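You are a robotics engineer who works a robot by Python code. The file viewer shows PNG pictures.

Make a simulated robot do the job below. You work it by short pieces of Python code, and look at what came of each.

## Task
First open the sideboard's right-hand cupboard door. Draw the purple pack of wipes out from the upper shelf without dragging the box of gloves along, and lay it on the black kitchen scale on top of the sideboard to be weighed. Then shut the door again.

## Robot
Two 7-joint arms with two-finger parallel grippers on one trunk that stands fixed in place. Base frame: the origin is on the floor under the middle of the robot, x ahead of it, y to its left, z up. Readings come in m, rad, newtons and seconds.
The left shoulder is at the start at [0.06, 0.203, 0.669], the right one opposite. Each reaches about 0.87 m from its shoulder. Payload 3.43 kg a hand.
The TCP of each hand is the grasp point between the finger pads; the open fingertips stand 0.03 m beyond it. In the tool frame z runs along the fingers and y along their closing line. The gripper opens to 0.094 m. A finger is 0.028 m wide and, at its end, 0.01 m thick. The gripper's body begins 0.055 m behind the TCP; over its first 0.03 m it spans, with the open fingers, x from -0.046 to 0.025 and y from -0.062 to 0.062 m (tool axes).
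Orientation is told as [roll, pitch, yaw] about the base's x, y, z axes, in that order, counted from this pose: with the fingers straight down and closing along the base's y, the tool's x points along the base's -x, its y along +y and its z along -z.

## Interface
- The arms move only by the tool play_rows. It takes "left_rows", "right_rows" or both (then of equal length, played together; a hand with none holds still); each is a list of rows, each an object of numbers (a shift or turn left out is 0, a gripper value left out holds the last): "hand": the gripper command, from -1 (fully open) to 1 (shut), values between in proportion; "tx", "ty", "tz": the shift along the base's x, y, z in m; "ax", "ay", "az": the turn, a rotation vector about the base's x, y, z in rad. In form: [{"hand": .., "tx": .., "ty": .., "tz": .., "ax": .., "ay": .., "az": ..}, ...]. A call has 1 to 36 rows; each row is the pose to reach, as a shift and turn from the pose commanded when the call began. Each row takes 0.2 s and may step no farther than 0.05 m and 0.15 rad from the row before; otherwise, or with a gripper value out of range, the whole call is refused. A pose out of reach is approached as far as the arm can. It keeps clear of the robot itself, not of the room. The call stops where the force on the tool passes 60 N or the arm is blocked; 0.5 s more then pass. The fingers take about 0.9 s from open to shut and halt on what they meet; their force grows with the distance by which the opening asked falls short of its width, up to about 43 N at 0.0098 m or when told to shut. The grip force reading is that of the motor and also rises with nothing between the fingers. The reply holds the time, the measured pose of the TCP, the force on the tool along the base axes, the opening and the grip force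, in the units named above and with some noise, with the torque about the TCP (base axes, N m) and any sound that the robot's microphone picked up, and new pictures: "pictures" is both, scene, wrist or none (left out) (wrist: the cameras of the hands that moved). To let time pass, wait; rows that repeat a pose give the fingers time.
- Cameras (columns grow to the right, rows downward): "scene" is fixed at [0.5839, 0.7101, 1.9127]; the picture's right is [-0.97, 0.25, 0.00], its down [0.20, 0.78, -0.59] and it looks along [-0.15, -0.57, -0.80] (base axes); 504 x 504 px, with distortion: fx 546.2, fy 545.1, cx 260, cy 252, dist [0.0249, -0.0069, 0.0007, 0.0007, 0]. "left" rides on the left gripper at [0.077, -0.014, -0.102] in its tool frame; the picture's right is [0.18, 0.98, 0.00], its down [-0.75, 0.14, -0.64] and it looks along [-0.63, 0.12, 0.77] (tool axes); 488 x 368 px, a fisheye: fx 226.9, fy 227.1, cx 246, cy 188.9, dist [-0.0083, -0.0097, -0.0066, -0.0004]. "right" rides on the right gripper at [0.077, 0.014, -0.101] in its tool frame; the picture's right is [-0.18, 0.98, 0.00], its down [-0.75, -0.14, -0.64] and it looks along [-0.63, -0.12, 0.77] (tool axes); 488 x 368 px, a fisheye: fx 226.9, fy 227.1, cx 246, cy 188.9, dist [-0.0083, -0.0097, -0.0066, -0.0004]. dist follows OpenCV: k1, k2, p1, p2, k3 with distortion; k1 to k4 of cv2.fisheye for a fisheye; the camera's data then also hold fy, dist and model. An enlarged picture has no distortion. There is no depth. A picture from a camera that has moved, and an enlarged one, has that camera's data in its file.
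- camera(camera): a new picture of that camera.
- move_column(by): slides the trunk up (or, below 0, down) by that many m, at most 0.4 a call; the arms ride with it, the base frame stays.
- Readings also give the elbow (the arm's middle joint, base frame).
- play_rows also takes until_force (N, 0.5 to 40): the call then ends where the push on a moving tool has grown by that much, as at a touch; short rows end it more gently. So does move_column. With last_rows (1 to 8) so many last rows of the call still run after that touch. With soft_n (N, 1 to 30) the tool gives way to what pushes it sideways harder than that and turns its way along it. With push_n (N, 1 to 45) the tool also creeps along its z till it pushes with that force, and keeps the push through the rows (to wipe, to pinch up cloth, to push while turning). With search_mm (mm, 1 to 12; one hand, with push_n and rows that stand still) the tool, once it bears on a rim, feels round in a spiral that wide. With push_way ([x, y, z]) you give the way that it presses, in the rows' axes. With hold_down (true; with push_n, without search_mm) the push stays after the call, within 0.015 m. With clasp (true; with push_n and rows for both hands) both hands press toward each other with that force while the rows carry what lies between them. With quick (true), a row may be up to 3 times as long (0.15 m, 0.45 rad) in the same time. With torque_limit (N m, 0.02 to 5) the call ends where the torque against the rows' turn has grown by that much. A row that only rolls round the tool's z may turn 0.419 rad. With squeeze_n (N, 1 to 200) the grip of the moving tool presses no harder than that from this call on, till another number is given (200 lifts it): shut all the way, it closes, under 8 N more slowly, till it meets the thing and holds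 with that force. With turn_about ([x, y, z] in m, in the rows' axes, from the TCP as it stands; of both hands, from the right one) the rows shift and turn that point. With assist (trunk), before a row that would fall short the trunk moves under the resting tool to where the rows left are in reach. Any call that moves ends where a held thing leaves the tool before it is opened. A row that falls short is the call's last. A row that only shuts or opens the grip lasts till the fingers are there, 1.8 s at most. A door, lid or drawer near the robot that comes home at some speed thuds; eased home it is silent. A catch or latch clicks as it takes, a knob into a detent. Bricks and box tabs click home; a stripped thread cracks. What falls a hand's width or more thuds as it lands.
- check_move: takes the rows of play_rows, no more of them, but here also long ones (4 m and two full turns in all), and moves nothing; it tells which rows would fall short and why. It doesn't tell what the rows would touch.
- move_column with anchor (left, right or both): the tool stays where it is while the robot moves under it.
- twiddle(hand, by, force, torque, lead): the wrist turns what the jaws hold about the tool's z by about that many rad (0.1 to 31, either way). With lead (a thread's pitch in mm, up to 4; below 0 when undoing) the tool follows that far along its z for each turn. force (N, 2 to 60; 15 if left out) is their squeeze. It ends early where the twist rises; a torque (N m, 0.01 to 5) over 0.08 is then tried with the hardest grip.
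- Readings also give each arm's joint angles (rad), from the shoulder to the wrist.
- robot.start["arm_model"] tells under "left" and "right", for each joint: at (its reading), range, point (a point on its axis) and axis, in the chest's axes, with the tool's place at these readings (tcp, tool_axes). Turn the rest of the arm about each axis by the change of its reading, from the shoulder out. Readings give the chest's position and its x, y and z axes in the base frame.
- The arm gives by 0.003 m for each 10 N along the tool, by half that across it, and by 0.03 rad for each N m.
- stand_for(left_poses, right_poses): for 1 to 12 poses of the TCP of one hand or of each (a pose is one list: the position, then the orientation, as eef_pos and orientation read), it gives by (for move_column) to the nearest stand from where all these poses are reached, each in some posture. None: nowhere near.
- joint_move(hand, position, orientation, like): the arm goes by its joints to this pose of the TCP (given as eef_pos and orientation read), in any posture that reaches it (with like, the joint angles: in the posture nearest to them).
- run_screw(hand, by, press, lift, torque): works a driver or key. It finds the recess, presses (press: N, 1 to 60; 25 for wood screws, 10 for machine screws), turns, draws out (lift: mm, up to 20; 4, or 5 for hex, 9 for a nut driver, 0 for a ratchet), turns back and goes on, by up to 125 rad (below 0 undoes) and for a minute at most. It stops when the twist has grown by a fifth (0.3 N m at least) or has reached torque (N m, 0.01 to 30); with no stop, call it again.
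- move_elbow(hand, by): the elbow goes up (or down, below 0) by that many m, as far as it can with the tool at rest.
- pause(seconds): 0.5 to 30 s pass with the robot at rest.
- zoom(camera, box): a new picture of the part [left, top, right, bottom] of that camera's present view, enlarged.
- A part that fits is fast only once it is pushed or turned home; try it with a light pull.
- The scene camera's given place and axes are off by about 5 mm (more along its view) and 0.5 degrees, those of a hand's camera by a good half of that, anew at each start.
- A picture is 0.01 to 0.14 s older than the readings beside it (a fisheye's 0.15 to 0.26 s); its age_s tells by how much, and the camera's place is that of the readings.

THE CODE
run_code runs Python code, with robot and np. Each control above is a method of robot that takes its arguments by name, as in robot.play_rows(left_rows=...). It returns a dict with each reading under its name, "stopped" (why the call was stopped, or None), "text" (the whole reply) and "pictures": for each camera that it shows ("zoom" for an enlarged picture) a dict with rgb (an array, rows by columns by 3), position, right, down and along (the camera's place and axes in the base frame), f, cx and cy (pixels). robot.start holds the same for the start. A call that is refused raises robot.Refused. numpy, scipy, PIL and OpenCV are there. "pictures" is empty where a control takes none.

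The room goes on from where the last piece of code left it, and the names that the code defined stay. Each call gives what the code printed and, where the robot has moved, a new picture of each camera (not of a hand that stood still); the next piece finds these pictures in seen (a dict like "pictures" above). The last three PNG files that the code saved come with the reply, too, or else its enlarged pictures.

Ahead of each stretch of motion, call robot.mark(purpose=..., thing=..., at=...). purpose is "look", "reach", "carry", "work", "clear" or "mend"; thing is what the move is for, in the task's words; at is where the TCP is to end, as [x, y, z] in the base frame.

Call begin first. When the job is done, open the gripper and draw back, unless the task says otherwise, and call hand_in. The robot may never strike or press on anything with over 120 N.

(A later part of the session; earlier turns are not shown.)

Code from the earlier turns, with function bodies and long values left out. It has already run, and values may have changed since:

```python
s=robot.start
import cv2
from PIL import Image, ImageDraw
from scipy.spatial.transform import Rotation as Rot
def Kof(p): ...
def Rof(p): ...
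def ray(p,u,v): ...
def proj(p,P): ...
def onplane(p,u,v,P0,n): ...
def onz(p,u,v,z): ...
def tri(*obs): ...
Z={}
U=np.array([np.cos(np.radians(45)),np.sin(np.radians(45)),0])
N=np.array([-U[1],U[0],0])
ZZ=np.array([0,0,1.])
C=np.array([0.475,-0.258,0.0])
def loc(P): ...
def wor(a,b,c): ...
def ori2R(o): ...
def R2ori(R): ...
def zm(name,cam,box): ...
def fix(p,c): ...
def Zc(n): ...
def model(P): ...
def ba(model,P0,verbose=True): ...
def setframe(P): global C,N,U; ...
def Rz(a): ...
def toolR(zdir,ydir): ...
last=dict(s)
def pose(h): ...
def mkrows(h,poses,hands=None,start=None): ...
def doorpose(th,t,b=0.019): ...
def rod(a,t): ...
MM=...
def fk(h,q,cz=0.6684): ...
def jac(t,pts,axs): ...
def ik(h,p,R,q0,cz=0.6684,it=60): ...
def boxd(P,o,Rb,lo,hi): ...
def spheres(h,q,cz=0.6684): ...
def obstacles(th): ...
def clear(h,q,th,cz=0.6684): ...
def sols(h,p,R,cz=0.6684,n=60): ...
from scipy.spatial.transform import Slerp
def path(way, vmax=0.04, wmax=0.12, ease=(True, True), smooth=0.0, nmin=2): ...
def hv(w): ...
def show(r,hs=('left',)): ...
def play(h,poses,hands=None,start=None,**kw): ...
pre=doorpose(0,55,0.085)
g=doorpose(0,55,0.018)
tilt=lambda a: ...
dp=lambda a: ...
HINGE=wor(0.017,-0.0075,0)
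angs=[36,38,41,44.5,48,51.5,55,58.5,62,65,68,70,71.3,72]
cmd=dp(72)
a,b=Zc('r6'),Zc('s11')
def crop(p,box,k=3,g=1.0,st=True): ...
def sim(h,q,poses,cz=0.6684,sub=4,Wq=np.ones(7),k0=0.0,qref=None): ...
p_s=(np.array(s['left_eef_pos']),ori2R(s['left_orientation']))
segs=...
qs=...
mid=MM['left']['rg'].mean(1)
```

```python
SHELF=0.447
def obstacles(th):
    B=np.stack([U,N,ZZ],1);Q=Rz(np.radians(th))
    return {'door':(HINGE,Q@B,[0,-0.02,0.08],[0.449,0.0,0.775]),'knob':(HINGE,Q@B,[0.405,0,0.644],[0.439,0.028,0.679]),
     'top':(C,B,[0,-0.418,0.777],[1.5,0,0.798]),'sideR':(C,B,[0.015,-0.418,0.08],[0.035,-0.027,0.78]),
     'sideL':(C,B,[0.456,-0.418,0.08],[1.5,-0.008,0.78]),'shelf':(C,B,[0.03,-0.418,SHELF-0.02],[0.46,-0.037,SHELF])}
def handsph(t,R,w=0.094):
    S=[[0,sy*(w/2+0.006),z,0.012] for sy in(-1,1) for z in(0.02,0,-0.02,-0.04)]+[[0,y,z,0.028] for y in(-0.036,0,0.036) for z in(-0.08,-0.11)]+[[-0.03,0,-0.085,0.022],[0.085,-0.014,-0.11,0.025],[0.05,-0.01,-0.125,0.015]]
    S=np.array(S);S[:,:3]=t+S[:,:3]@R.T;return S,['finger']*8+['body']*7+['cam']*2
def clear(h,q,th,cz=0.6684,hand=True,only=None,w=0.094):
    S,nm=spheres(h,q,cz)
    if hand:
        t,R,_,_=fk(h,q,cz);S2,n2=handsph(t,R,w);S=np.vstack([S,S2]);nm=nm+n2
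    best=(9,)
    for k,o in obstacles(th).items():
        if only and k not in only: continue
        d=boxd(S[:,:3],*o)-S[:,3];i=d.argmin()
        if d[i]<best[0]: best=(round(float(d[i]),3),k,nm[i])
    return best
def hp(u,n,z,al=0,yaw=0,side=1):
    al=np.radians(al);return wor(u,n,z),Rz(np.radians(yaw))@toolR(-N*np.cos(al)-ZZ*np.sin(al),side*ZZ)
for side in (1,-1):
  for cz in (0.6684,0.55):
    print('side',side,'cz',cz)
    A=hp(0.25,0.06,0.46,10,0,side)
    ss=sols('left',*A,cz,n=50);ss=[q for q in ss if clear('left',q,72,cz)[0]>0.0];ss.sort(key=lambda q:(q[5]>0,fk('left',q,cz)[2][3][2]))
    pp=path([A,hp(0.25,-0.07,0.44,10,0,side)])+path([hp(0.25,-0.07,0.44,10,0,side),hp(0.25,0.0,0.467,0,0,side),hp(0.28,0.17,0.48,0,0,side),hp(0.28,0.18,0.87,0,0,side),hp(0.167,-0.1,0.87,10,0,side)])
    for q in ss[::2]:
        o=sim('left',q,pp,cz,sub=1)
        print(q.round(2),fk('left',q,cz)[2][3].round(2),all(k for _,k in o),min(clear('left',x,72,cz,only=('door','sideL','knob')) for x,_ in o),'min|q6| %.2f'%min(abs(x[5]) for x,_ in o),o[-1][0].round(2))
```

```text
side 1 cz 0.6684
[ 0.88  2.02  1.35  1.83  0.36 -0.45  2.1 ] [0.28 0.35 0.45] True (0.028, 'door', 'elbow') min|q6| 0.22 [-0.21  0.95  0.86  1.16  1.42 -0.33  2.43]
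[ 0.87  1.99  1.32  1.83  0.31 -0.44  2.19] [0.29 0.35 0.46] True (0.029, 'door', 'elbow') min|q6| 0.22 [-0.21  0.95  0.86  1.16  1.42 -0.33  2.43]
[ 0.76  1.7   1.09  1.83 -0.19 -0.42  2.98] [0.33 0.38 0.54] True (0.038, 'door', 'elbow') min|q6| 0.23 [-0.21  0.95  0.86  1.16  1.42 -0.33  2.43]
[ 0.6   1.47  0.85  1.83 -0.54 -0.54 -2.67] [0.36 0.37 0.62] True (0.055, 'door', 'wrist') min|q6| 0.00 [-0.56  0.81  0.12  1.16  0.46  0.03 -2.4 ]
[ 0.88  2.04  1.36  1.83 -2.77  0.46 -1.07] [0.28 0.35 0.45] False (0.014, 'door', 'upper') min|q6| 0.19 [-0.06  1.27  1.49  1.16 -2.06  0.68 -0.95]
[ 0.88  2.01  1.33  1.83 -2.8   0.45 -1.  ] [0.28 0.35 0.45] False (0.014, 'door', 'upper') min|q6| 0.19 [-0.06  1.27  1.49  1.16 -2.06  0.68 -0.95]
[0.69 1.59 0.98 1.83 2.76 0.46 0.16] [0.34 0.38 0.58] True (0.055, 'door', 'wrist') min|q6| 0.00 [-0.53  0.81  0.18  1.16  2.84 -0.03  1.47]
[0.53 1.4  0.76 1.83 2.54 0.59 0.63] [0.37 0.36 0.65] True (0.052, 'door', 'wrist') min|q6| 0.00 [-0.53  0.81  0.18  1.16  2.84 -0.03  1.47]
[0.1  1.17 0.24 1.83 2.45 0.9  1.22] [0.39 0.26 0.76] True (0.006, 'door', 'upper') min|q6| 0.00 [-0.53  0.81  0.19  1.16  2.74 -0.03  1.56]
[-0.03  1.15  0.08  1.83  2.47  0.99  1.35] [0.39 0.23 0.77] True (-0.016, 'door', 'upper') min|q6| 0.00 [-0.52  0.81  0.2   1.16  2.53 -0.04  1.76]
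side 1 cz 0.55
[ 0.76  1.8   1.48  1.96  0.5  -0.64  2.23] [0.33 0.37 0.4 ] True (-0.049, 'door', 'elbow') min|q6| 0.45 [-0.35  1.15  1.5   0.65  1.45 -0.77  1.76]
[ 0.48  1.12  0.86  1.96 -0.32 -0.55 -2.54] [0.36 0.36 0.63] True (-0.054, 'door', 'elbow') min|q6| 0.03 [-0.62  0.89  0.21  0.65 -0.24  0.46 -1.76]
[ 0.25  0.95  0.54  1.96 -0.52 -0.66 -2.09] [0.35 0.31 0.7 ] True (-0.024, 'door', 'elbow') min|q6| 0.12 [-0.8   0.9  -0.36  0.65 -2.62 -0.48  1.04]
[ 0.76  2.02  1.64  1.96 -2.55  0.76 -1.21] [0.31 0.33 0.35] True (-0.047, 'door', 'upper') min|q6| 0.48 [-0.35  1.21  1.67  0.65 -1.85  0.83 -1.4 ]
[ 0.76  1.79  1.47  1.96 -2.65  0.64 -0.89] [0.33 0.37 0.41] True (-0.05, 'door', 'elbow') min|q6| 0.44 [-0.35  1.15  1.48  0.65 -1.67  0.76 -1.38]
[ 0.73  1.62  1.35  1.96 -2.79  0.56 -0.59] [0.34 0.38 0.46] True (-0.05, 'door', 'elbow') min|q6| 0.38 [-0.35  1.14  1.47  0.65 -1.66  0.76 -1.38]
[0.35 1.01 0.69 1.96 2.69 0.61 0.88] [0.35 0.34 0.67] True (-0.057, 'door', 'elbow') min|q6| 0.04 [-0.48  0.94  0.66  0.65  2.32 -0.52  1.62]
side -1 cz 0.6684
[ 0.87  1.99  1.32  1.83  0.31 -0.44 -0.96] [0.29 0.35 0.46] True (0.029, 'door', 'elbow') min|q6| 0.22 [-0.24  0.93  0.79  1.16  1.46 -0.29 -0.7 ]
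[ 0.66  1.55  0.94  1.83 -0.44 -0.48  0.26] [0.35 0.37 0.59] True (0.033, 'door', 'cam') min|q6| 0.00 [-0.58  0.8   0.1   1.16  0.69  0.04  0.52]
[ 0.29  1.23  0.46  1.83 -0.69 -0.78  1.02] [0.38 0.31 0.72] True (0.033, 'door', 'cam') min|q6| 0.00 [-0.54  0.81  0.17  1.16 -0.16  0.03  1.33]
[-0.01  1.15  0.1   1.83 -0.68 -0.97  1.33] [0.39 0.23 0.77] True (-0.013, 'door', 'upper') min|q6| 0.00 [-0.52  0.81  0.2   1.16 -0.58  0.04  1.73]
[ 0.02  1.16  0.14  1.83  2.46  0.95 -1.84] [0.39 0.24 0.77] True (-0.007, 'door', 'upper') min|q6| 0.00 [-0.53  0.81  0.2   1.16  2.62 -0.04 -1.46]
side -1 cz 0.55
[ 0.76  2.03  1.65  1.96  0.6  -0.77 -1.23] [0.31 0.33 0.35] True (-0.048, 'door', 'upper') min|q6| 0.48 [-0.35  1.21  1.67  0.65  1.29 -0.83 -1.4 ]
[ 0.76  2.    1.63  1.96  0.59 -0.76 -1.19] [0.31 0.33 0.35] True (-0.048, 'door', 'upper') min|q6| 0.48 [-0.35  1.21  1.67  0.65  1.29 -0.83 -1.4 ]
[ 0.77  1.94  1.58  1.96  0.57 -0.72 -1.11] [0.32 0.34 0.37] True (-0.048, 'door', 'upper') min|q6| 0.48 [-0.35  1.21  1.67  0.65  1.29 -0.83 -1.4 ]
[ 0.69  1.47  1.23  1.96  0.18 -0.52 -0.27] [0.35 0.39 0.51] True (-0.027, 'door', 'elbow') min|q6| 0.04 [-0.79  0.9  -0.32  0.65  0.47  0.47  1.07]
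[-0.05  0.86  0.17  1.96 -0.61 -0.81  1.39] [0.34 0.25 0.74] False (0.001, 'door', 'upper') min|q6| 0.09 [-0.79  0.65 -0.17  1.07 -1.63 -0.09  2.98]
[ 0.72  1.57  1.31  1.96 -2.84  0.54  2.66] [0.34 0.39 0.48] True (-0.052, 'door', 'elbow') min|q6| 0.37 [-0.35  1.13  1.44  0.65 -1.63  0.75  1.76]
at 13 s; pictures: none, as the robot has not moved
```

```python
q0=np.array(last['left_joint angles']);p0,R0_=cmd
Q=Rz(np.radians(72));dr=Q@U;dn=Q@N
back=(p0-0.035*R0_[:,2],R0_)
A=hp(0.26,0.05,0.47,10,0,-1)
def mixR(Ra,Rb,f): return Slerp([0,1],Rot.from_matrix([Ra,Rb]))(f).as_matrix()
def report(pp,q,every=2,th=72,w=0.094,h='left',**kw):
    o=sim(h,q,pp,sub=2)
    for i,(x,ok) in enumerate(o):
        if i%every==0 or i==len(o)-1: print(i,ok,pp[i][0].round(2),x.round(2),fk(h,x)[2][3].round(2),clear(h,x,th,w=w,**kw))
    return o
for way in ([cmd,back,(back[0]+dr*0.13+ZZ*0.01,mixR(R0_,A[1],0.15)),(np.array([0.38,0.33,0.62]),mixR(R0_,A[1],0.5)),(np.array([0.55,0.17,0.5]),mixR(R0_,A[1],0.9)),A],
            [cmd,back,(back[0]+dr*0.13,mixR(R0_,A[1],0.1)),(np.array([0.36,0.38,0.52]),mixR(R0_,A[1],0.4)),(np.array([0.53,0.22,0.47]),mixR(R0_,A[1],0.9)),A]):
    pp=path(way,smooth=1.0);print(len(pp));report(pp,q0,w=0.066)
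    print(robot.check_move(left_rows=mkrows('left',pp,start=cmd))['text'])
```

```text
25
0 True [0.27 0.11 0.69] [-1.44 -0.14 -0.43  2.51  2.37 -1.16 -1.26] [0.07 0.34 0.99] (0.006, 'knob', 'finger')
2 False [0.25 0.14 0.71] [-1.45 -0.38 -0.34  2.55  2.4  -1.33 -1.26] [0.06 0.41 0.95] (0.006, 'knob', 'finger')
4 False [0.23 0.2  0.71] [-0.97 -0.67 -0.07  2.55  2.5  -1.33 -1.61] [-0.04  0.45  0.89] (0.03, 'door', 'finger')
6 False [0.26 0.25 0.69] [-0.15 -0.72 -0.04  2.55  2.78 -0.88 -2.41] [-0.14  0.33  0.92] (0.058, 'door', 'finger')
8 False [0.31 0.29 0.66] [-0.22 -0.54 -0.46  2.55  2.84 -0.55 -2.72] [-0.08  0.35  0.94] (0.102, 'door', 'finger')
10 True [0.37 0.31 0.62] [-0.72 -0.49 -1.08  2.49  2.84 -0.34 -2.83] [-0.03  0.42  0.92] (0.125, 'door', 'cam')
12 True [0.42 0.29 0.59] [-1.25 -0.57 -1.59  2.43  2.84 -0.16 -2.84] [0.04 0.48 0.88] (0.099, 'door', 'cam')
14 True [0.47 0.24 0.55] [-1.64 -0.75 -1.91  2.36  2.82  0.03 -2.85] [0.11 0.51 0.82] (0.068, 'door', 'cam')
16 True [0.52 0.19 0.52] [-1.86 -1.02 -2.05  2.24  2.78  0.14 -2.89] [0.17 0.52 0.73] (0.068, 'door', 'cam')
18 True [0.56 0.13 0.5 ] [-2.03 -1.22 -2.11  2.13  2.75  0.24 -2.91] [0.23 0.5  0.67] (0.075, 'door', 'cam')
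20 True [0.59 0.06 0.49] [-2.22 -1.34 -2.16  2.03  2.77  0.36 -2.92] [0.29 0.46 0.64] (0.068, 'door', 'cam')
22 False [ 0.62 -0.01  0.48] [-2.23 -1.45 -2.12  2.    2.77  0.34 -2.98] [0.29 0.45 0.61] (0.059, 'door', 'cam')
24 False [ 0.63 -0.05  0.47] [-2.23 -1.45 -2.11  2.01  2.78  0.33 -2.98] [0.29 0.45 0.61] (0.054, 'door', 'cam')
left hand would fall short: row 4, 5, 6, 7, 8, 9, 10, 11, 12, 13, 14, 15, 16, 17, 18, 19, 20, 21, 22, 23, 24, 25 (row 4: joint 4 at its end (1 is at the shoulder); short by 0.024 m and 0.035 rad; another posture of the arm reaches the last pose; with assist the robot looks for a place from which the rows are in reach)
27
0 True [0.27 0.11 0.68] [-1.44 -0.14 -0.43  2.51  2.37 -1.16 -1.26] [0.07 0.34 0.99] (0.006, 'knob', 'finger')
2 False [0.25 0.14 0.71] [-1.45 -0.36 -0.35  2.55  2.4  -1.33 -1.26] [0.06 0.4  0.95] (0.003, 'knob', 'finger')
4 False [0.22 0.2  0.7 ] [-0.84 -0.62  0.01  2.55  2.53 -1.31 -1.68] [-0.05  0.42  0.91] (0.031, 'door', 'finger')
6 False [0.24 0.25 0.66] [ 0.14 -0.68  0.12  2.55  2.84 -0.86 -2.61] [-0.13  0.27  0.95] (0.076, 'door', 'finger')
8 False [0.28 0.3  0.61] [ 0.04 -0.45 -0.34  2.55  2.84 -0.54 -2.9 ] [-0.06  0.32  0.97] (0.127, 'door', 'body')
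10 False [0.33 0.34 0.56] [-0.59 -0.37 -1.17  2.55  2.77 -0.25 -2.98] [-0.01  0.4   0.94] (0.16, 'door', 'finger')
12 True [0.37 0.36 0.52] [-1.13 -0.5  -1.75  2.46  2.68 -0.14 -2.98] [0.02 0.46 0.89] (0.165, 'door', 'cam')
14 True [0.42 0.32 0.5 ] [-1.43 -0.72 -1.96  2.37  2.68 -0.07 -2.95] [0.06 0.51 0.82] (0.129, 'door', 'cam')
16 True [0.48 0.27 0.48] [-1.63 -0.99 -2.04  2.26  2.68 -0.01 -2.95] [0.11 0.54 0.73] (0.096, 'door', 'cam')
18 True [0.53 0.21 0.47] [-1.78 -1.24 -2.06  2.15  2.67  0.05 -2.97] [0.16 0.53 0.65] (0.082, 'door', 'cam')
20 True [0.56 0.14 0.47] [-1.98 -1.33 -2.11  2.09  2.69  0.2  -2.96] [0.22 0.5  0.63] (0.077, 'door', 'cam')
22 True [0.59 0.07 0.47] [-2.19 -1.41 -2.15  2.01  2.74  0.34 -2.96] [0.28 0.46 0.61] (0.068, 'door', 'cam')
24 False [ 0.62 -0.01  0.47] [-2.23 -1.45 -2.12  2.    2.77  0.34 -2.98] [0.29 0.45 0.61] (0.059, 'door', 'cam')
26 False [ 0.63 -0.05  0.47] [-2.23 -1.45 -2.11  2.01  2.78  0.33 -2.98] [0.29 0.45 0.61] (0.054, 'door', 'cam')
left hand would fall short: row 4, 5, 6, 7, 8, 9, 10, 11, 12, 13, 14, 15, 16, 17, 18, 19, 20, 21, 22, 23, 24, 25, 26, 27 (row 4: joint 4 at its end (1 is at the shoulder); short by 0.029 m and 0.035 rad; another posture of the arm reaches the last pose; with assist the robot looks for a place from which the rows are in reach)
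at 13 s; pictures: scene
```

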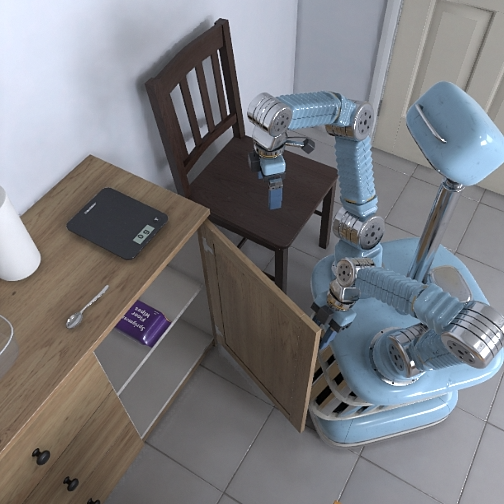

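```python
Rup=Rz(-0.35)@R0_
way=[cmd,back,(back[0]+ZZ*0.13+dn*0.005,mixR(R0_,Rup,0.5)),(np.array([0.36,0.13,0.87]),Rup)]
ppl=path(way,smooth=0.7);print(len(ppl));o=report(ppl,q0,every=1,w=0.066);ql=o[-1][0]
print(robot.check_move(left_rows=mkrows('left',ppl,start=cmd))['text'])
def jl(qa,qb,th=72,h='left',n=25,**kw):
    qs_=[qa+(qb-qa)*f for f in np.linspace(0,1,n)];T=np.array([fk(h,x)[0] for x in qs_]);d=T[-1]-T[0];d/=np.linalg.norm(d)
    dev=np.linalg.norm(np.cross(T-T[0],d),axis=1).max()
    return dict(dev=round(float(dev),3),len=round(float(np.linalg.norm(np.diff(T,axis=0),axis=1).sum()),2),sink=round(float(min(T[0,2],T[-1,2])-T[:,2].min()),3),clr=min(clear(h,x,th,**kw) for x in qs_),dq=np.abs(qb-qa).max().round(2))
for side in (1,-1):
    A=hp(0.26,0.05,0.47,10,0,side)
    ss=sols('left',*A,n=120);ss=[q for q in ss if 0.52<fk('left',q)[2][3][2]<0.72];ss.sort(key=lambda q:(q[5]>0,fk('left',q)[2][3][2]))
    for q in ss[::2]: print(side,q.round(2),fk('left',q)[2][3].round(2),jl(ql,q))
```

```text
9
0 True [0.28 0.1  0.69] [-1.44 -0.12 -0.43  2.48  2.38 -1.17 -1.27] [0.07 0.33 0.99] (0.009, 'knob', 'finger')
1 True [0.27 0.1  0.71] [-1.47 -0.16 -0.4   2.43  2.42 -1.26 -1.31] [0.07 0.34 0.99] (0.016, 'knob', 'finger')
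2 True [0.26 0.1  0.75] [-1.49 -0.2  -0.37  2.34  2.45 -1.38 -1.39] [0.07 0.35 0.98] (0.025, 'door', 'finger')
3 True [0.26 0.1  0.79] [-1.51 -0.23 -0.35  2.23  2.47 -1.48 -1.49] [0.07 0.36 0.98] (0.024, 'door', 'finger')
4 True [0.27 0.1  0.83] [-1.52 -0.24 -0.35  2.13  2.47 -1.55 -1.6 ] [0.07 0.37 0.97] (0.031, 'door', 'finger')
5 True [0.29 0.11 0.85] [-1.51 -0.24 -0.4   2.05  2.45 -1.56 -1.75] [0.07 0.37 0.97] (0.042, 'door', 'finger')
6 True [0.32 0.12 0.86] [-1.49 -0.23 -0.48  1.98  2.43 -1.52 -1.92] [0.07 0.37 0.97] (0.054, 'door', 'finger')
7 True [0.35 0.13 0.87] [-1.47 -0.21 -0.54  1.92  2.42 -1.49 -2.04] [0.07 0.36 0.98] (0.063, 'door', 'finger')
8 True [0.36 0.13 0.87] [-1.47 -0.2  -0.57  1.89  2.42 -1.47 -2.1 ] [0.07 0.36 0.98] (0.07, 'door', 'finger')
every row is in reach
1 [ 0.73  1.69  1.11  1.79 -0.14 -0.4   2.96] [0.33 0.37 0.55] {'dev': 0.127, 'len': 0.69, 'sink': 0.022, 'clr': (-0.026, 'door', 'wrist'), 'dq': np.float64(5.06)}
1 [ 0.73  1.68  1.11  1.79 -0.16 -0.4   2.98] [0.33 0.37 0.55] {'dev': 0.128, 'len': 0.69, 'sink': 0.021, 'clr': (-0.026, 'door', 'wrist'), 'dq': np.float64(5.08)}
1 [ 0.67  1.57  1.    1.79 -0.36 -0.43 -2.98] [0.35 0.37 0.59] {'dev': 0.15, 'len': 0.67, 'sink': 0.006, 'clr': (-0.017, 'door', 'wrist'), 'dq': np.float64(2.78)}
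1 [ 0.67  1.57  1.    1.79 -0.36 -0.43 -2.97] [0.35 0.37 0.59] {'dev': 0.15, 'len': 0.67, 'sink': 0.006, 'clr': (-0.017, 'door', 'wrist'), 'dq': np.float64(2.78)}
1 [ 0.66  1.57  0.99  1.79 -0.37 -0.43 -2.96] [0.35 0.37 0.59] {'dev': 0.151, 'len': 0.67, 'sink': 0.006, 'clr': (-0.017, 'door', 'wrist'), 'dq': np.float64(2.79)}
1 [ 0.65  1.55  0.98  1.79 -0.39 -0.44 -2.92] [0.35 0.37 0.59] {'dev': 0.154, 'len': 0.67, 'sink': 0.004, 'clr': (-0.015, 'door', 'wrist'), 'dq': np.float64(2.81)}
1 [ 0.61  1.49  0.91  1.79 -0.48 -0.47 -2.76] [0.36 0.37 0.62] {'dev': 0.166, 'len': 0.68, 'sink': 0.0, 'clr': (-0.007, 'door', 'wrist'), 'dq': np.float64(2.9)}
1 [-1.04  2.   -1.37  1.79  0.05 -1.49 -0.32] [ 0.25 -0.08  0.62] {'dev': 0.194, 'len': 0.74, 'sink': 0.0, 'clr': (-0.05, 'door', 'fore'), 'dq': np.float64(2.37)}
1 [ 0.56  1.43  0.84  1.79 -0.55 -0.52 -2.6 ] [0.36 0.36 0.64] {'dev': 0.177, 'len': 0.68, 'sink': 0.0, 'clr': (0.001, 'door', 'wrist'), 'dq': np.float64(2.98)}
1 [-0.99  1.83 -1.24  1.79 -0.07 -1.49 -0.51] [ 0.27 -0.07  0.66] {'dev': 0.203, 'len': 0.75, 'sink': 0.0, 'clr': (-0.051, 'door', 'fore'), 'dq': np.float64(2.49)}
1 [-0.96  1.75 -1.17  1.79 -0.13 -1.48 -0.6 ] [ 0.28 -0.06  0.69] {'dev': 0.207, 'len': 0.76, 'sink': 0.0, 'clr': (-0.052, 'door', 'fore'), 'dq': np.float64(2.55)}
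1 [ 0.35  1.26  0.56  1.79 -0.69 -0.68 -2.19] [0.38 0.32 0.71] {'dev': 0.209, 'len': 0.73, 'sink': 0.0, 'clr': (0.02, 'door', 'wrist'), 'dq': np.float64(3.11)}
1 [ 0.31  1.24  0.51  1.79 -0.69 -0.71 -2.13] [0.38 0.31 0.72] {'dev': 0.213, 'len': 0.74, 'sink': 0.0, 'clr': (0.023, 'door', 'wrist'), 'dq': np.float64(3.12)}
1 [0.68 1.59 1.02 1.79 2.81 0.42 0.12] [0.35 0.37 0.58] {'dev': 0.155, 'len': 0.69, 'sink': 0.003, 'clr': (-0.03, 'door', 'cam'), 'dq': np.float64(2.22)}
1 [0.66 1.56 0.99 1.79 2.76 0.44 0.21] [0.35 0.37 0.59] {'dev': 0.146, 'len': 0.68, 'sink': 0.003, 'clr': (-0.034, 'door', 'cam'), 'dq': np.float64(2.31)}
1 [0.59 1.47 0.89 1.79 2.63 0.49 0.44] [0.36 0.37 0.62] {'dev': 0.118, 'len': 0.65, 'sink': 0.001, 'clr': (-0.032, 'door', 'cam'), 'dq': np.float64(2.54)}
1 [0.45 1.33 0.69 1.79 2.49 0.61 0.79] [0.38 0.34 0.68] {'dev': 0.088, 'len': 0.61, 'sink': 0.0, 'clr': (-0.01, 'door', 'cam'), 'dq': np.float64(2.89)}
-1 [ 0.77  1.76  1.18  1.79  0.01 -0.39 -0.42] [0.32 0.37 0.52] {'dev': 0.112, 'len': 0.71, 'sink': 0.034, 'clr': (-0.034, 'door', 'wrist'), 'dq': np.float64(2.41)}
-1 [ 0.74  1.69  1.12  1.79 -0.13 -0.39 -0.2 ] [0.33 0.37 0.55] {'dev': 0.126, 'len': 0.69, 'sink': 0.023, 'clr': (-0.027, 'door', 'wrist'), 'dq': np.float64(2.55)}
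-1 [ 0.7   1.63  1.06  1.79 -0.24 -0.41 -0.02] [0.34 0.37 0.57] {'dev': 0.137, 'len': 0.68, 'sink': 0.014, 'clr': (-0.022, 'door', 'wrist'), 'dq': np.float64(2.67)}
-1 [ 0.62  1.5   0.92  1.79 -0.47 -0.47  0.37] [0.36 0.37 0.61] {'dev': 0.164, 'len': 0.67, 'sink': 0.001, 'clr': (-0.008, 'door', 'wrist'), 'dq': np.float64(2.89)}
-1 [ 0.55  1.42  0.82  1.79 -0.56 -0.52  0.57] [0.37 0.36 0.64] {'dev': 0.179, 'len': 0.68, 'sink': 0.0, 'clr': (0.003, 'door', 'wrist'), 'dq': np.float64(2.99)}
-1 [-0.99  1.82 -1.23  1.79 -0.08 -1.49  2.62] [ 0.27 -0.07  0.67] {'dev': 0.203, 'len': 0.75, 'sink': 0.0, 'clr': (-0.051, 'door', 'fore'), 'dq': np.float64(4.72)}
-1 [ 0.39  1.28  0.6   1.79 -0.68 -0.66  0.9 ] [0.38 0.33 0.7 ] {'dev': 0.205, 'len': 0.72, 'sink': 0.0, 'clr': (0.003, 'top', 'finger'), 'dq': np.float64(3.1)}
-1 [ 0.3   1.23  0.5   1.79 -0.7  -0.72  1.02] [0.38 0.31 0.72] {'dev': 0.214, 'len': 0.74, 'sink': 0.0, 'clr': (0.003, 'top', 'finger'), 'dq': np.float64(3.12)}
-1 [ 0.41  1.3   0.64  1.79  2.48  0.63 -2.29] [0.38 0.33 0.69] {'dev': 0.09, 'len': 0.6, 'sink': 0.0, 'clr': (-0.032, 'door', 'cam'), 'dq': np.float64(2.1)}
at 13 s; pictures: scene
```

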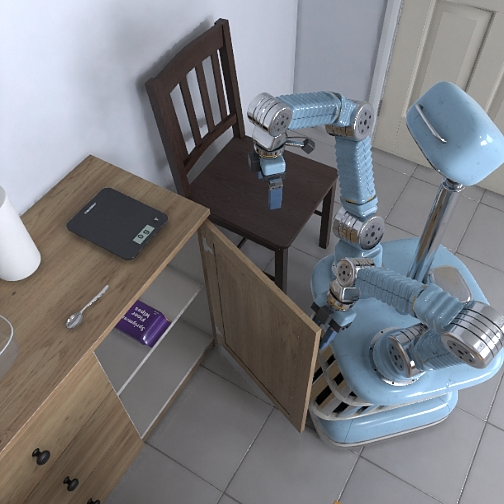

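```python
for side in (1,-1):
    A=hp(0.26,0.05,0.47,10,0,side)
    for Bp,f in (([0.6,0.28,0.72],0.55),([0.6,0.35,0.6],0.7),([0.65,0.2,0.75],0.5)):
        w2=way+[(np.array(Bp),mixR(Rup,A[1],f)),A]
        pp=path(w2,smooth=0.7,vmax=0.045,wmax=0.135);o=sim('left',q0,pp,sub=2)
        print(side,Bp,len(pp),all(k for _,k in o),o[-1][0].round(2),fk('left',o[-1][0])[2][3].round(2),min(clear('left',x,72) for x,_ in o[4:]),'min|q6| %.2f'%min(abs(x[5]) for x,_ in o))
for side,qa in ((1,[0.52,1.39,0.79,1.79,2.55,0.55,0.62]),(-1,[0.55,1.42,0.82,1.79,-0.56,-0.52,0.57])):
    A=hp(0.26,0.05,0.47,10,0,side);qa,_=ik('left',*A,qa)
    for B in (hp(0.3,0.08,0.5,10,10,side),hp(0.33,0.12,0.53,15,10,side),hp(0.36,0.14,0.55,15,0,side),hp(0.33,0.14,0.58,25,10,side)):
        qb=sim('left',qa,path([A,B]),sub=2)[-1][0];print(side,B[0].round(2),qb.round(2),jl(ql,qb))
```

```text
1 [0.6, 0.28, 0.72] 27 True [-0.35  1.17 -0.31  1.79 -0.6  -1.14 -1.47] [0.37 0.14 0.8 ] (-0.021, 'door', 'upper') min|q6| 0.08
1 [0.6, 0.35, 0.6] 30 False [-2.23 -1.45 -2.11  2.01 -0.36 -0.33 -2.98] [0.29 0.45 0.61] (0.038, 'door', 'finger') min|q6| 0.15
1 [0.65, 0.2, 0.75] 26 False [-1.11  2.04 -1.66  1.78  2.84  1.39 -2.98] [ 0.23 -0.09  0.62] (-0.05, 'door', 'fore') min|q6| 0.02
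-1 [0.6, 0.28, 0.72] 25 False [-2.23 -1.45 -2.1   2.02 -0.32 -0.33  0.12] [0.29 0.45 0.61] (0.038, 'door', 'finger') min|q6| 0.12
-1 [0.6, 0.35, 0.6] 27 False [-2.23 -1.45 -2.11  2.01  2.78  0.33 -2.98] [0.29 0.45 0.61] (0.038, 'door', 'finger') min|q6| 0.02
-1 [0.65, 0.2, 0.75] 24 True [ 0.55  1.42  0.83  1.79  2.58  0.52 -2.58] [0.37 0.36 0.64] (0.038, 'door', 'finger') min|q6| 0.06
1 [0.64 0.   0.5 ] [0.55 1.26 0.77 1.91 2.74 0.71 0.58] {'dev': 0.122, 'len': 0.61, 'sink': 0.0, 'clr': (-0.019, 'door', 'cam'), 'dq': np.float64(2.68)}
1 [0.63 0.05 0.53] [0.61 1.07 0.78 2.   2.83 0.6  0.63] {'dev': 0.119, 'len': 0.56, 'sink': 0.0, 'clr': (0.002, 'door', 'body'), 'dq': np.float64(2.73)}
1 [0.64 0.09 0.55] [0.82 1.1  0.96 1.91 2.53 0.22 0.75] {'dev': 0.119, 'len': 0.56, 'sink': 0.016, 'clr': (0.007, 'door', 'cam'), 'dq': np.float64(2.85)}
1 [0.61 0.07 0.58] [0.32 0.69 0.47 2.05 2.84 0.44 1.04] {'dev': 0.086, 'len': 0.45, 'sink': 0.0, 'clr': (0.015, 'door', 'body'), 'dq': np.float64(3.14)}
-1 [0.64 0.   0.5 ] [ 0.58  1.29  0.81  1.91 -0.39 -0.7   0.53] {'dev': 0.156, 'len': 0.62, 'sink': 0.0, 'clr': (0.004, 'door', 'wrist'), 'dq': np.float64(2.81)}
-1 [0.63 0.05 0.53] [ 0.64  1.09  0.81  2.   -0.29 -0.59  0.57] {'dev': 0.15, 'len': 0.58, 'sink': 0.0, 'clr': (0.018, 'door', 'wrist'), 'dq': np.float64(2.71)}
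-1 [0.64 0.09 0.55] [ 0.83  1.12  0.98  1.91 -0.56 -0.21  0.68] {'dev': 0.169, 'len': 0.62, 'sink': 0.0, 'clr': (0.036, 'door', 'wrist'), 'dq': np.float64(2.98)}
-1 [0.61 0.07 0.58] [ 0.52  0.78  0.74  2.06  0.01 -0.41  0.6 ] {'dev': 0.143, 'len': 0.52, 'sink': 0.0, 'clr': (0.032, 'door', 'wrist'), 'dq': np.float64(2.7)}
at 13 s; pictures: none, as the robot has not moved
```

```python
Rup=Rz(-0.6)@R0_
way=[cmd,back,(back[0]+ZZ*0.13+dn*0.005,mixR(R0_,Rup,0.3)),(np.array([0.35,0.13,0.87]),mixR(R0_,Rup,0.65)),(np.array([0.45,0.16,0.86]),Rup)]
ppl=path(way,smooth=0.7);print(len(ppl));o=report(ppl,q0,every=1,w=0.066);ql=o[-1][0]
print(robot.check_move(left_rows=mkrows('left',ppl,start=cmd))['text'])
side=-1;A=hp(0.26,0.05,0.47,10,0,side);qa,_=ik('left',*A,[0.59,1.47,0.88,1.79,-0.5,-0.49,0.45])
for Bv in ((0.34,0.14,0.58,20,0),(0.34,0.14,0.64,25,5),(0.36,0.15,0.68,30,5),(0.33,0.15,0.7,30,0),(0.35,0.12,0.6,20,5)):
    B=hp(*Bv,side);o=sim('left',qa,path([A,B]),sub=2);qb=o[-1][0];print(Bv,B[0].round(2),qb.round(2),jl(ql,qb),'min|q6| %.2f'%min(abs(x[5]) for x,_ in o))
    print('    ',[loc(fk('left',ql+(qb-ql)*f)[0]).round(2).tolist() for f in np.linspace(0,1,6)])
```

```text
12
0 True [0.28 0.1  0.69] [-1.44 -0.12 -0.43  2.49  2.38 -1.17 -1.27] [0.07 0.33 0.99] (0.009, 'knob', 'finger')
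1 True [0.27 0.1  0.71] [-1.46 -0.15 -0.4   2.44  2.41 -1.26 -1.31] [0.07 0.34 0.99] (0.014, 'knob', 'finger')
2 True [0.27 0.1  0.75] [-1.49 -0.2  -0.37  2.35  2.45 -1.37 -1.38] [0.07 0.35 0.98] (0.025, 'door', 'finger')
3 True [0.26 0.1  0.78] [-1.51 -0.23 -0.35  2.25  2.47 -1.47 -1.48] [0.07 0.36 0.98] (0.024, 'door', 'finger')
4 True [0.27 0.1  0.82] [-1.52 -0.24 -0.35  2.15  2.48 -1.54 -1.58] [0.07 0.37 0.97] (0.028, 'door', 'finger')
5 True [0.28 0.1  0.84] [-1.52 -0.25 -0.38  2.07  2.46 -1.56 -1.72] [0.07 0.37 0.97] (0.039, 'door', 'finger')
6 True [0.31 0.11 0.86] [-1.5  -0.25 -0.45  2.    2.43 -1.53 -1.89] [0.07 0.37 0.97] (0.051, 'door', 'finger')
7 True [0.35 0.13 0.86] [-1.49 -0.24 -0.54  1.94  2.42 -1.48 -2.07] [0.07 0.37 0.97] (0.061, 'door', 'finger')
8 True [0.38 0.14 0.87] [-1.47 -0.21 -0.64  1.88  2.43 -1.4  -2.26] [0.08 0.36 0.98] (0.075, 'door', 'finger')
9 True [0.41 0.15 0.86] [-1.45 -0.16 -0.76  1.82  2.48 -1.31 -2.45] [0.08 0.35 0.98] (0.094, 'door', 'finger')
10 True [0.44 0.16 0.86] [-1.44 -0.11 -0.85  1.77  2.54 -1.25 -2.6 ] [0.08 0.34 0.99] (0.11, 'door', 'finger')
11 True [0.45 0.16 0.86] [-1.43 -0.08 -0.89  1.74  2.58 -1.21 -2.68] [0.09 0.33 0.99] (0.119, 'door', 'finger')
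every row is in reach
(0.34, 0.14, 0.58, 20, 0) [0.62 0.07 0.58] [ 0.74  0.95  0.94  1.97 -0.25 -0.2   0.55] {'dev': 0.123, 'len': 0.49, 'sink': 0.004, 'clr': (0.074, 'door', 'wrist'), 'dq': np.float64(3.23)} min|q6| 0.20
     [[0.28, 0.32, 0.86], [0.36, 0.28, 0.86], [0.4, 0.19, 0.8], [0.39, 0.13, 0.69], [0.36, 0.11, 0.59], [0.34, 0.14, 0.58]]
(0.34, 0.14, 0.64, 25, 5) [0.62 0.07 0.64] [ 0.58  0.68  0.84  1.98  0.05 -0.17  0.57] {'dev': 0.117, 'len': 0.42, 'sink': 0.0, 'clr': (0.075, 'top', 'finger'), 'dq': np.float64(3.25)} min|q6| 0.17
     [[0.28, 0.32, 0.86], [0.35, 0.28, 0.87], [0.39, 0.22, 0.84], [0.39, 0.15, 0.77], [0.37, 0.12, 0.68], [0.34, 0.14, 0.64]]
(0.36, 0.15, 0.68, 30, 5) [0.63 0.1  0.68] [0.48 0.53 0.71 1.88 0.13 0.05 0.62] {'dev': 0.132, 'len': 0.42, 'sink': 0.0, 'clr': (0.071, 'top', 'finger'), 'dq': np.float64(3.3)} min|q6| 0.00
     [[0.28, 0.32, 0.86], [0.36, 0.28, 0.88], [0.39, 0.22, 0.88], [0.4, 0.15, 0.83], [0.38, 0.13, 0.75], [0.36, 0.15, 0.68]]
(0.33, 0.15, 0.7, 30, 0) [0.61 0.07 0.7 ] [0.51 0.5  0.79 1.9  0.1  0.12 0.64] {'dev': 0.134, 'len': 0.41, 'sink': 0.0, 'clr': (0.067, 'top', 'finger'), 'dq': np.float64(3.32)} min|q6| 0.03
     [[0.28, 0.32, 0.86], [0.35, 0.28, 0.89], [0.38, 0.21, 0.89], [0.38, 0.15, 0.84], [0.35, 0.12, 0.76], [0.33, 0.15, 0.7]]
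(0.35, 0.12, 0.6, 20, 5) [0.64 0.07 0.6 ] [ 0.64  0.89  0.88  1.93 -0.11 -0.27  0.54] {'dev': 0.116, 'len': 0.46, 'sink': 0.001, 'clr': (0.075, 'door', 'wrist'), 'dq': np.float64(3.22)} min|q6| 0.27
     [[0.28, 0.32, 0.86], [0.35, 0.28, 0.86], [0.39, 0.2, 0.82], [0.4, 0.13, 0.72], [0.37, 0.1, 0.63], [0.35, 0.12, 0.6]]
at 13 s; pictures: scene
```

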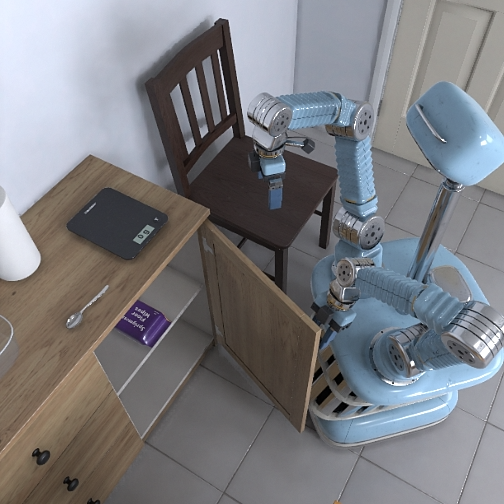

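```python
Rup=Rz(-0.3)@R0_
way=[cmd,back,(back[0]+ZZ*0.13+dn*0.005,mixR(R0_,Rup,0.3)),(np.array([0.35,0.13,0.865]),mixR(R0_,Rup,0.65)),(np.array([0.45,0.17,0.85]),Rup)]
ppl=path(way,smooth=0.7)
print(robot.check_move(left_rows=mkrows('left',ppl,start=cmd))['text'])
robot.mark(purpose='clear',thing="knob of the cupboard door",at=way[-1][0].tolist())
r=play('left',[cmd]+ppl,[hv(0.062)]+list(np.linspace(hv(0.062),-1,len(ppl))),start=cmd);cmd=ppl[-1]
ql=np.array(r['left_joint angles'])
for Bv in ((0.34,0.14,0.58,20,0),(0.35,0.12,0.6,20,5),(0.33,0.12,0.58,20,5),(0.32,0.11,0.55,18,5),(0.32,0.13,0.6,20,5)):
    B=hp(*Bv,-1);o=sim('left',qa,path([A,B]),sub=2);qb=o[-1][0];print(Bv,B[0].round(2),qb.round(2),jl(ql,qb),'min|q6| %.2f'%min(abs(x[5]) for x,_ in o))
    print('    ',[loc(fk('left',ql+(qb-ql)*f)[0]).round(2).tolist() for f in np.linspace(0,1,6)])
```

```text
every row is in reach
stopped: None clock 17.6 chest [0.0008, -0.0012, 0.6675]
left {'eef_pos': [0.4487, 0.1682, 0.8515], 'orientation': [-0.003, -0.462, 0.179], 'ft_force': [0.2, 0.8, -0.4], 'ft_torque': [-0.01, -0.02, 0.03], 'width': 0.0942, 'grasp_force': 0.1, 'joint angles': [-1.306, -0.047, -0.75, 1.77, 2.487, -1.262, -2.335], 'elbow': [0.0883, 0.3196, 0.9908]} loc [0.2839 0.3285 0.8515]
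{"left joints allow a turn about the tool's z of": [0.698, -5.236]}
(0.34, 0.14, 0.58, 20, 0) [0.62 0.07 0.58] [ 0.74  0.95  0.94  1.97 -0.25 -0.2   0.55] {'dev': 0.122, 'len': 0.48, 'sink': 0.002, 'clr': (0.07, 'door', 'wrist'), 'dq': np.float64(2.89)} min|q6| 0.20
     [[0.28, 0.33, 0.85], [0.36, 0.27, 0.85], [0.4, 0.19, 0.79], [0.39, 0.13, 0.68], [0.36, 0.11, 0.6], [0.34, 0.14, 0.58]]
(0.35, 0.12, 0.6, 20, 5) [0.64 0.07 0.6 ] [ 0.64  0.89  0.88  1.93 -0.11 -0.27  0.54] {'dev': 0.114, 'len': 0.45, 'sink': 0.0, 'clr': (0.072, 'door', 'wrist'), 'dq': np.float64(2.88)} min|q6| 0.27
     [[0.28, 0.33, 0.85], [0.36, 0.28, 0.86], [0.39, 0.2, 0.81], [0.39, 0.13, 0.71], [0.37, 0.1, 0.63], [0.35, 0.12, 0.6]]
(0.33, 0.12, 0.58, 20, 5) [0.63 0.05 0.58] [ 0.62  0.93  0.87  1.98 -0.11 -0.36  0.52] {'dev': 0.115, 'len': 0.46, 'sink': 0.001, 'clr': (0.062, 'door', 'wrist'), 'dq': np.float64(2.85)} min|q6| 0.36
     [[0.28, 0.33, 0.85], [0.36, 0.28, 0.85], [0.39, 0.2, 0.8], [0.39, 0.13, 0.69], [0.36, 0.11, 0.6], [0.33, 0.12, 0.58]]
(0.32, 0.11, 0.55, 18, 5) [0.63 0.04 0.55] [ 0.63  1.05  0.86  1.97 -0.18 -0.43  0.49] {'dev': 0.118, 'len': 0.5, 'sink': 0.004, 'clr': (0.057, 'door', 'wrist'), 'dq': np.float64(2.82)} min|q6| 0.43
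     [[0.28, 0.33, 0.85], [0.36, 0.28, 0.84], [0.39, 0.19, 0.78], [0.39, 0.13, 0.66], [0.35, 0.1, 0.56], [0.32, 0.11, 0.55]]
(0.32, 0.13, 0.6, 20, 5) [0.61 0.05 0.6 ] [ 0.63  0.86  0.89  2.04 -0.06 -0.36  0.53] {'dev': 0.111, 'len': 0.44, 'sink': 0.002, 'clr': (0.059, 'door', 'wrist'), 'dq': np.float64(2.86)} min|q6| 0.36
     [[0.28, 0.33, 0.85], [0.35, 0.28, 0.85], [0.39, 0.21, 0.8], [0.39, 0.14, 0.7], [0.35, 0.12, 0.62], [0.32, 0.13, 0.6]]
at 18 s; pictures: scene, left
```

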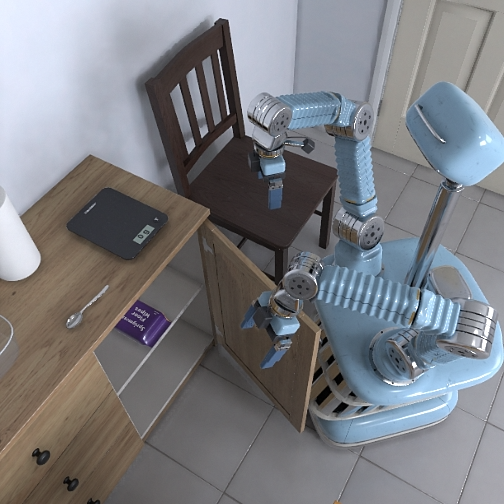

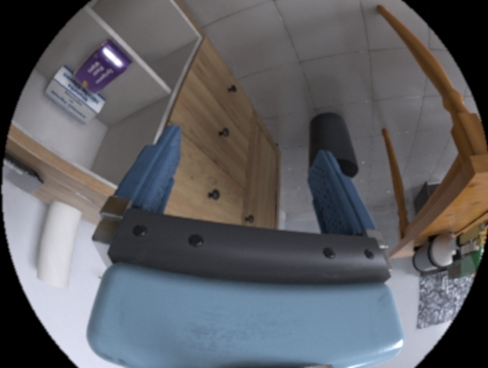

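```python
zm('l6','left',[45,35,135,125]);zm('l7','left',[70,35,135,100]);zm('l8','left',[60,0,210,150])
```

```text
at 18 s; pictures: 058_zoom.png, 059_zoom.png, 060_zoom.png
```

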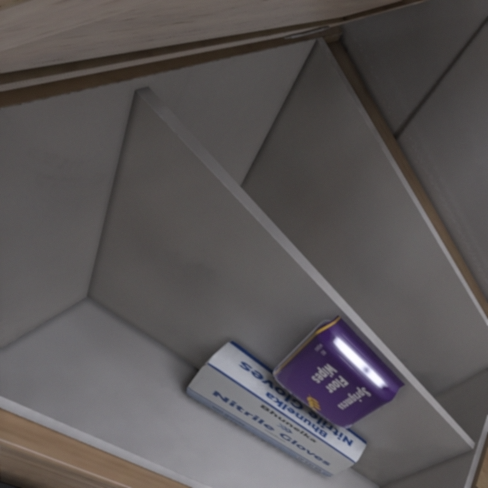

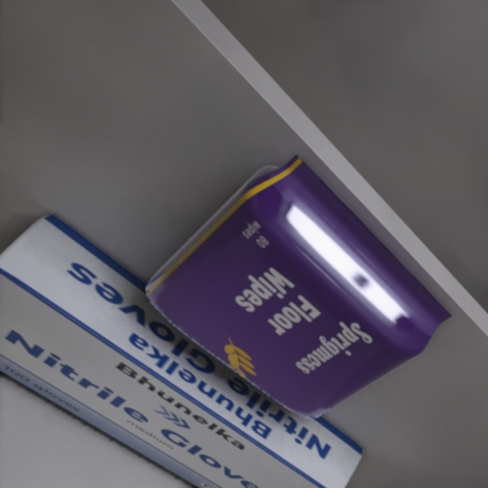

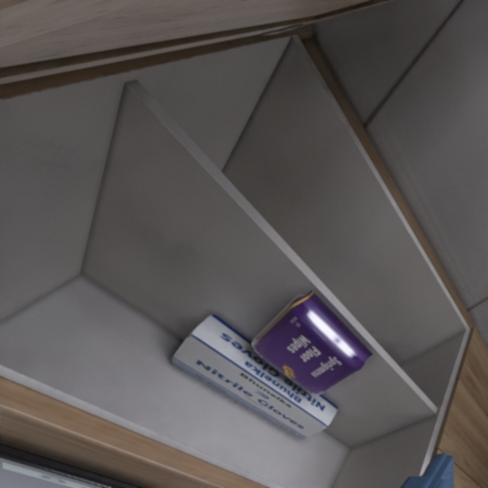

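```python
a,b,c=Zc('r6'),Zc('s11'),Zc('l7')
P,e=tri((a,429,150),(b,315,409),(c,452,316));print('flap L',loc(P),e)
P,e=tri((b,451,234),(c,298,155));print('flap R',loc(P),e)
P,e=tri((a,230,169),(b,337,180),(c,262,241));print('80',loc(P),e)
P,e=tri((a,180,264),(b,212,145),(c,246,303));print('s',loc(P),e)
P,e=tri((a,143,324),(c,225,338));print('leaf stem',loc(P),e)
P,e=tri((Zc('s12'),267,434),(Zc('l6'),136,91));print('shelf corner',loc(P),e)
print('shelf edge',[loc(onz(Zc('l6'),*q,P[2])) for q in((136,91),(470,450),(88,296))],loc(onz(c,173,0,P[2])),loc(onz(c,487,339,P[2])))
print('box',[loc(onz(c,*q,P[2])) for q in((50,214),(362,443))])
```

```text
flap L [ 0.2997 -0.0347  0.4585] [0.0012357950700091578, 0.002173781896898641, 0.0027821514155181876]
flap R [ 0.2003 -0.0328  0.4615] [0.001795008815081885, 0.001795008815081837]
80 [ 0.2131 -0.0819  0.4871] [0.0010771260969674983, 0.002268221412223105, 0.002634577795181755]
s [ 0.2279 -0.1405  0.4878] [0.0012511478394813128, 0.0016277696374265593, 0.0021212300161658052]
leaf stem [ 0.2317 -0.1768  0.4967] [0.0019970524476602483, 0.001997052447660188]
shelf corner [ 0.0316 -0.0386  0.4428] [0.0015734238985944144, 0.0015734238985944298]
shelf edge [array([ 0.0301, -0.0399,  0.4428]), array([ 0.4557, -0.0493,  0.4428]), array([ 0.0297, -0.3898,  0.4428])] [ 0.1353 -0.0393  0.4428] [ 0.3265 -0.0432  0.4428]
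box [array([ 0.1442, -0.2617,  0.4428]), array([ 0.3466, -0.2534,  0.4428])]
at 18 s; pictures: none, as the robot has not moved
```

```python
SHELF=0.443
B=hp(0.33,0.12,0.58,20,5,-1);qb=sim('left',qa,path([A,B]),sub=2)[-1][0]
robot.mark(purpose='reach',thing='purple pack of wipes',at=wor(0.25,-0.07,0.45).tolist())
r=robot.joint_move(hand='left',position=B[0].tolist(),orientation=R2ori(B[1]).tolist(),like=qb.tolist());last.update(r);show(r);print(qb);cmd=B
```

```text
stopped: None clock 21.9 chest [0.0013, -0.001, 0.6678]
left {'eef_pos': [0.6302, 0.0534, 0.5803], 'orientation': [-1.22, 0.0, 0.878], 'ft_force': [0.5, 0.0, 0.7], 'ft_torque': [-0.01, 0.0, -0.01], 'width': 0.0942, 'grasp_force': 0.0, 'joint angles': [0.627, 0.922, 0.874, 1.99, -0.089, -0.36, 0.504], 'elbow': [0.3086, 0.4053, 0.7964]} loc [0.3307 0.1189 0.5803]
[ 0.6237  0.9302  0.8677  1.9823 -0.1057 -0.3559  0.5165]
at 22 s; pictures: scene, left
```

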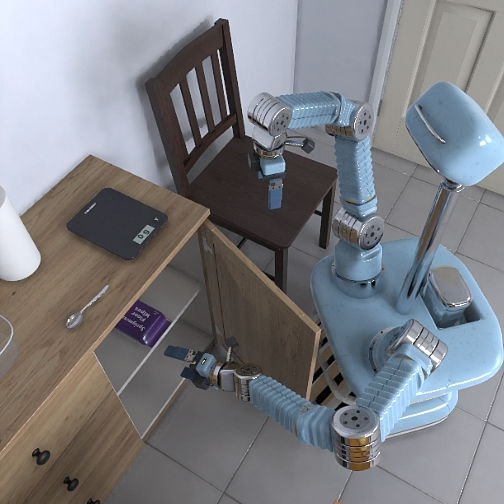

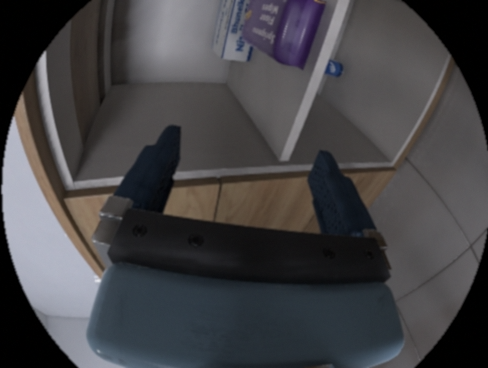

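```python
zm('l9','left',[230,0,350,90])
A=hp(0.25,0.03,0.46,8,0,-1)
pp=path([cmd,A]);report(pp,last['left_joint angles'],every=1)
r=play('left',pp,start=cmd);cmd=A
zm('l10','left',[185,40,305,160]);zm('s14','scene',[110,290,200,380])
```

```text
0 True [0.63 0.05 0.57] [ 0.62  0.97  0.87  1.98 -0.12 -0.38  0.49] [0.32 0.4  0.78] (0.093, 'door', 'cam')
1 True [0.63 0.03 0.56] [ 0.61  1.05  0.87  1.96 -0.17 -0.42  0.48] [0.33 0.4  0.76] (0.087, 'door', 'cam')
2 True [0.63 0.01 0.53] [ 0.6   1.18  0.88  1.92 -0.25 -0.46  0.46] [0.34 0.39 0.72] (0.078, 'door', 'cam')
3 True [ 0.63 -0.02  0.51] [ 0.59  1.3   0.88  1.87 -0.34 -0.49  0.44] [0.36 0.38 0.68] (0.069, 'door', 'cam')
4 True [ 0.63 -0.04  0.48] [ 0.58  1.43  0.89  1.8  -0.44 -0.5   0.43] [0.36 0.37 0.64] (0.06, 'door', 'cam')
5 True [ 0.64 -0.06  0.47] [ 0.57  1.51  0.9   1.75 -0.52 -0.49  0.43] [0.36 0.35 0.61] (0.05, 'shelf', 'finger')
6 True [ 0.64 -0.07  0.46] [ 0.57  1.56  0.91  1.72 -0.56 -0.49  0.43] [0.36 0.35 0.6 ] (0.046, 'shelf', 'finger')
stopped: None clock 23.8 chest [0.0021, 0.0002, 0.6671]
left {'eef_pos': [0.6363, -0.0656, 0.4582], 'orientation': [-1.432, -0.002, 0.79], 'ft_force': [1.0, -1.5, -0.5], 'ft_torque': [0.02, -0.01, 0.03], 'width': 0.0942, 'grasp_force': 0.0, 'joint angles': [0.569, 1.552, 0.908, 1.731, -0.56, -0.497, 0.435], 'elbow': [0.3648, 0.3485, 0.601]} loc [0.2507 0.0306 0.4582]
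{"left joints allow a turn about the tool's z of": [5.76, -4.014]}
at 24 s; pictures: scene, left, 063_zoom.png, 065_zoom.png, 066_zoom.png
```

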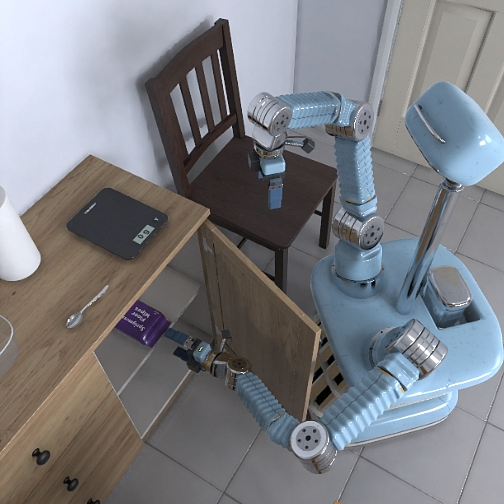

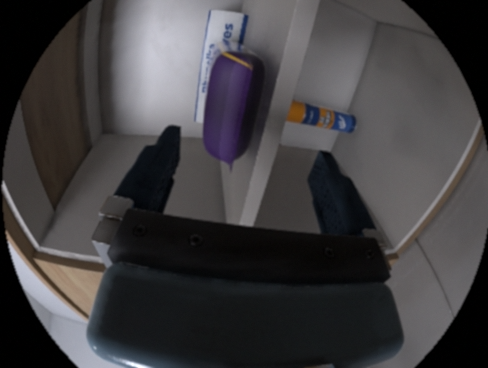

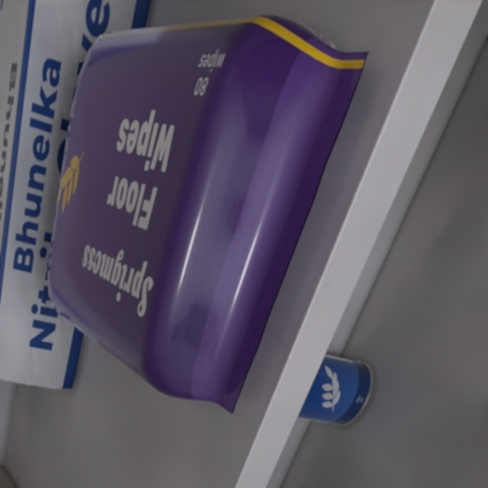

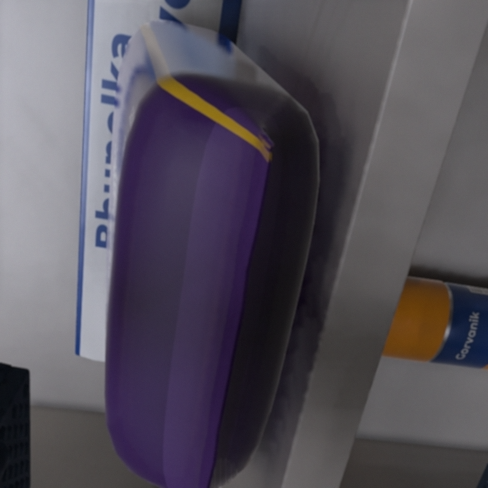

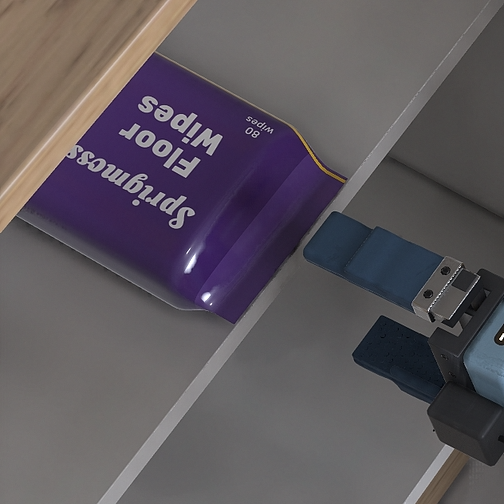

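```python
zm('l11','left',[175,35,325,185])
a,b,c,d=Zc('l9'),Zc('l10'),Zc('s11'),Zc('l7')
for nm,obs in [('flap R',[(a,369,52),(c,451,234),(d,298,155)]),('stripe end',[(a,363,64),(b,270,157),(c,447,239)]),('flap L',[(a,233,413),(c,315,409),(d,452,316)]),
               ('stripe top',[(a,254,19),(b,163,80)]),('stripe bend',[(a,334,63),(c,421,222)]),('80',[(a,202,87),(c,337,180)])]:
    P,e=tri(*obs);print(nm,loc(P),np.round(e,4))
print('stripe profile',[loc(onplane(a,*q,wor(0.2035,0,0),U)).round(4).tolist() for q in((363,64),(334,63),(300,44),(254,19),(200,25),(105,35))])
print('shelf edge')
def planeof(p,q1,q2):
    o,d1=ray(p,*q1);_,d2=ray(p,*q2);n=np.cross(d1,d2);return o,n/np.linalg.norm(n)
o,n=planeof(b,(411,0),(283,487))
for q in((436,0),(330,265),(240,487)): print(loc(onplane(a,*q,o,n)))
print(loc(onplane(c,243,503,o,n)),loc(onplane(c,503,168,o,n)))
o,n=planeof(b,(487,37),(345,487))
for q in((478,12),(270,487)): print('under',loc(onplane(a,*q,o,n)))
print('top silhouette',[loc(onplane(b,*q,wor(0,-0.085,0),N)) for q in((125,130),(108,300),(105,400))])
print('bottom silhouette',[loc(onplane(b,*q,wor(0,-0.075,0),N)) for q in((318,150),(297,300),(262,430))])
Image.fromarray(crop(Z['l11'],[60,20,400,460],2,0.6)).save('a.png')
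```

```text
flap R [ 0.2    -0.0342  0.4586] [0.0012 0.0014 0.0025]
stripe end [ 0.2015 -0.0352  0.456 ] [0.0014 0.002  0.0015]
flap L [ 0.3001 -0.035   0.4581] [0.0011 0.002  0.0029]
stripe top [ 0.1959 -0.0762  0.4761] [0.0012 0.0012]
stripe bend [ 0.2027 -0.048   0.4586] [0.0001 0.0001]
80 [ 0.2145 -0.081   0.4854] [0. 0.]
stripe profile [[0.2035, -0.0309, 0.4601], [0.2035, -0.0439, 0.4613], [0.2035, -0.0407, 0.4775], [0.2035, -0.0375, 0.4968], [0.2035, -0.0711, 0.4967], [0.2035, -0.1543, 0.4968]]
shelf edge
[ 0.1837 -0.0449  0.4324]
[ 0.2482 -0.0416  0.4337]
[ 0.3305 -0.0387  0.4351]
[ 0.3456 -0.0435  0.4336] [ 0.15   -0.044   0.4325]
under [ 0.1816 -0.0454  0.4143]
under [ 0.3304 -0.0427  0.4145]
top silhouette [array([ 0.2079, -0.085 ,  0.4845]), array([ 0.2515, -0.085 ,  0.4861]), array([ 0.2834, -0.085 ,  0.4852])]
bottom silhouette [array([ 0.2027, -0.075 ,  0.4365]), array([ 0.2405, -0.075 ,  0.4332]), array([ 0.2831, -0.075 ,  0.435 ])]
at 24 s; pictures: a.png
```

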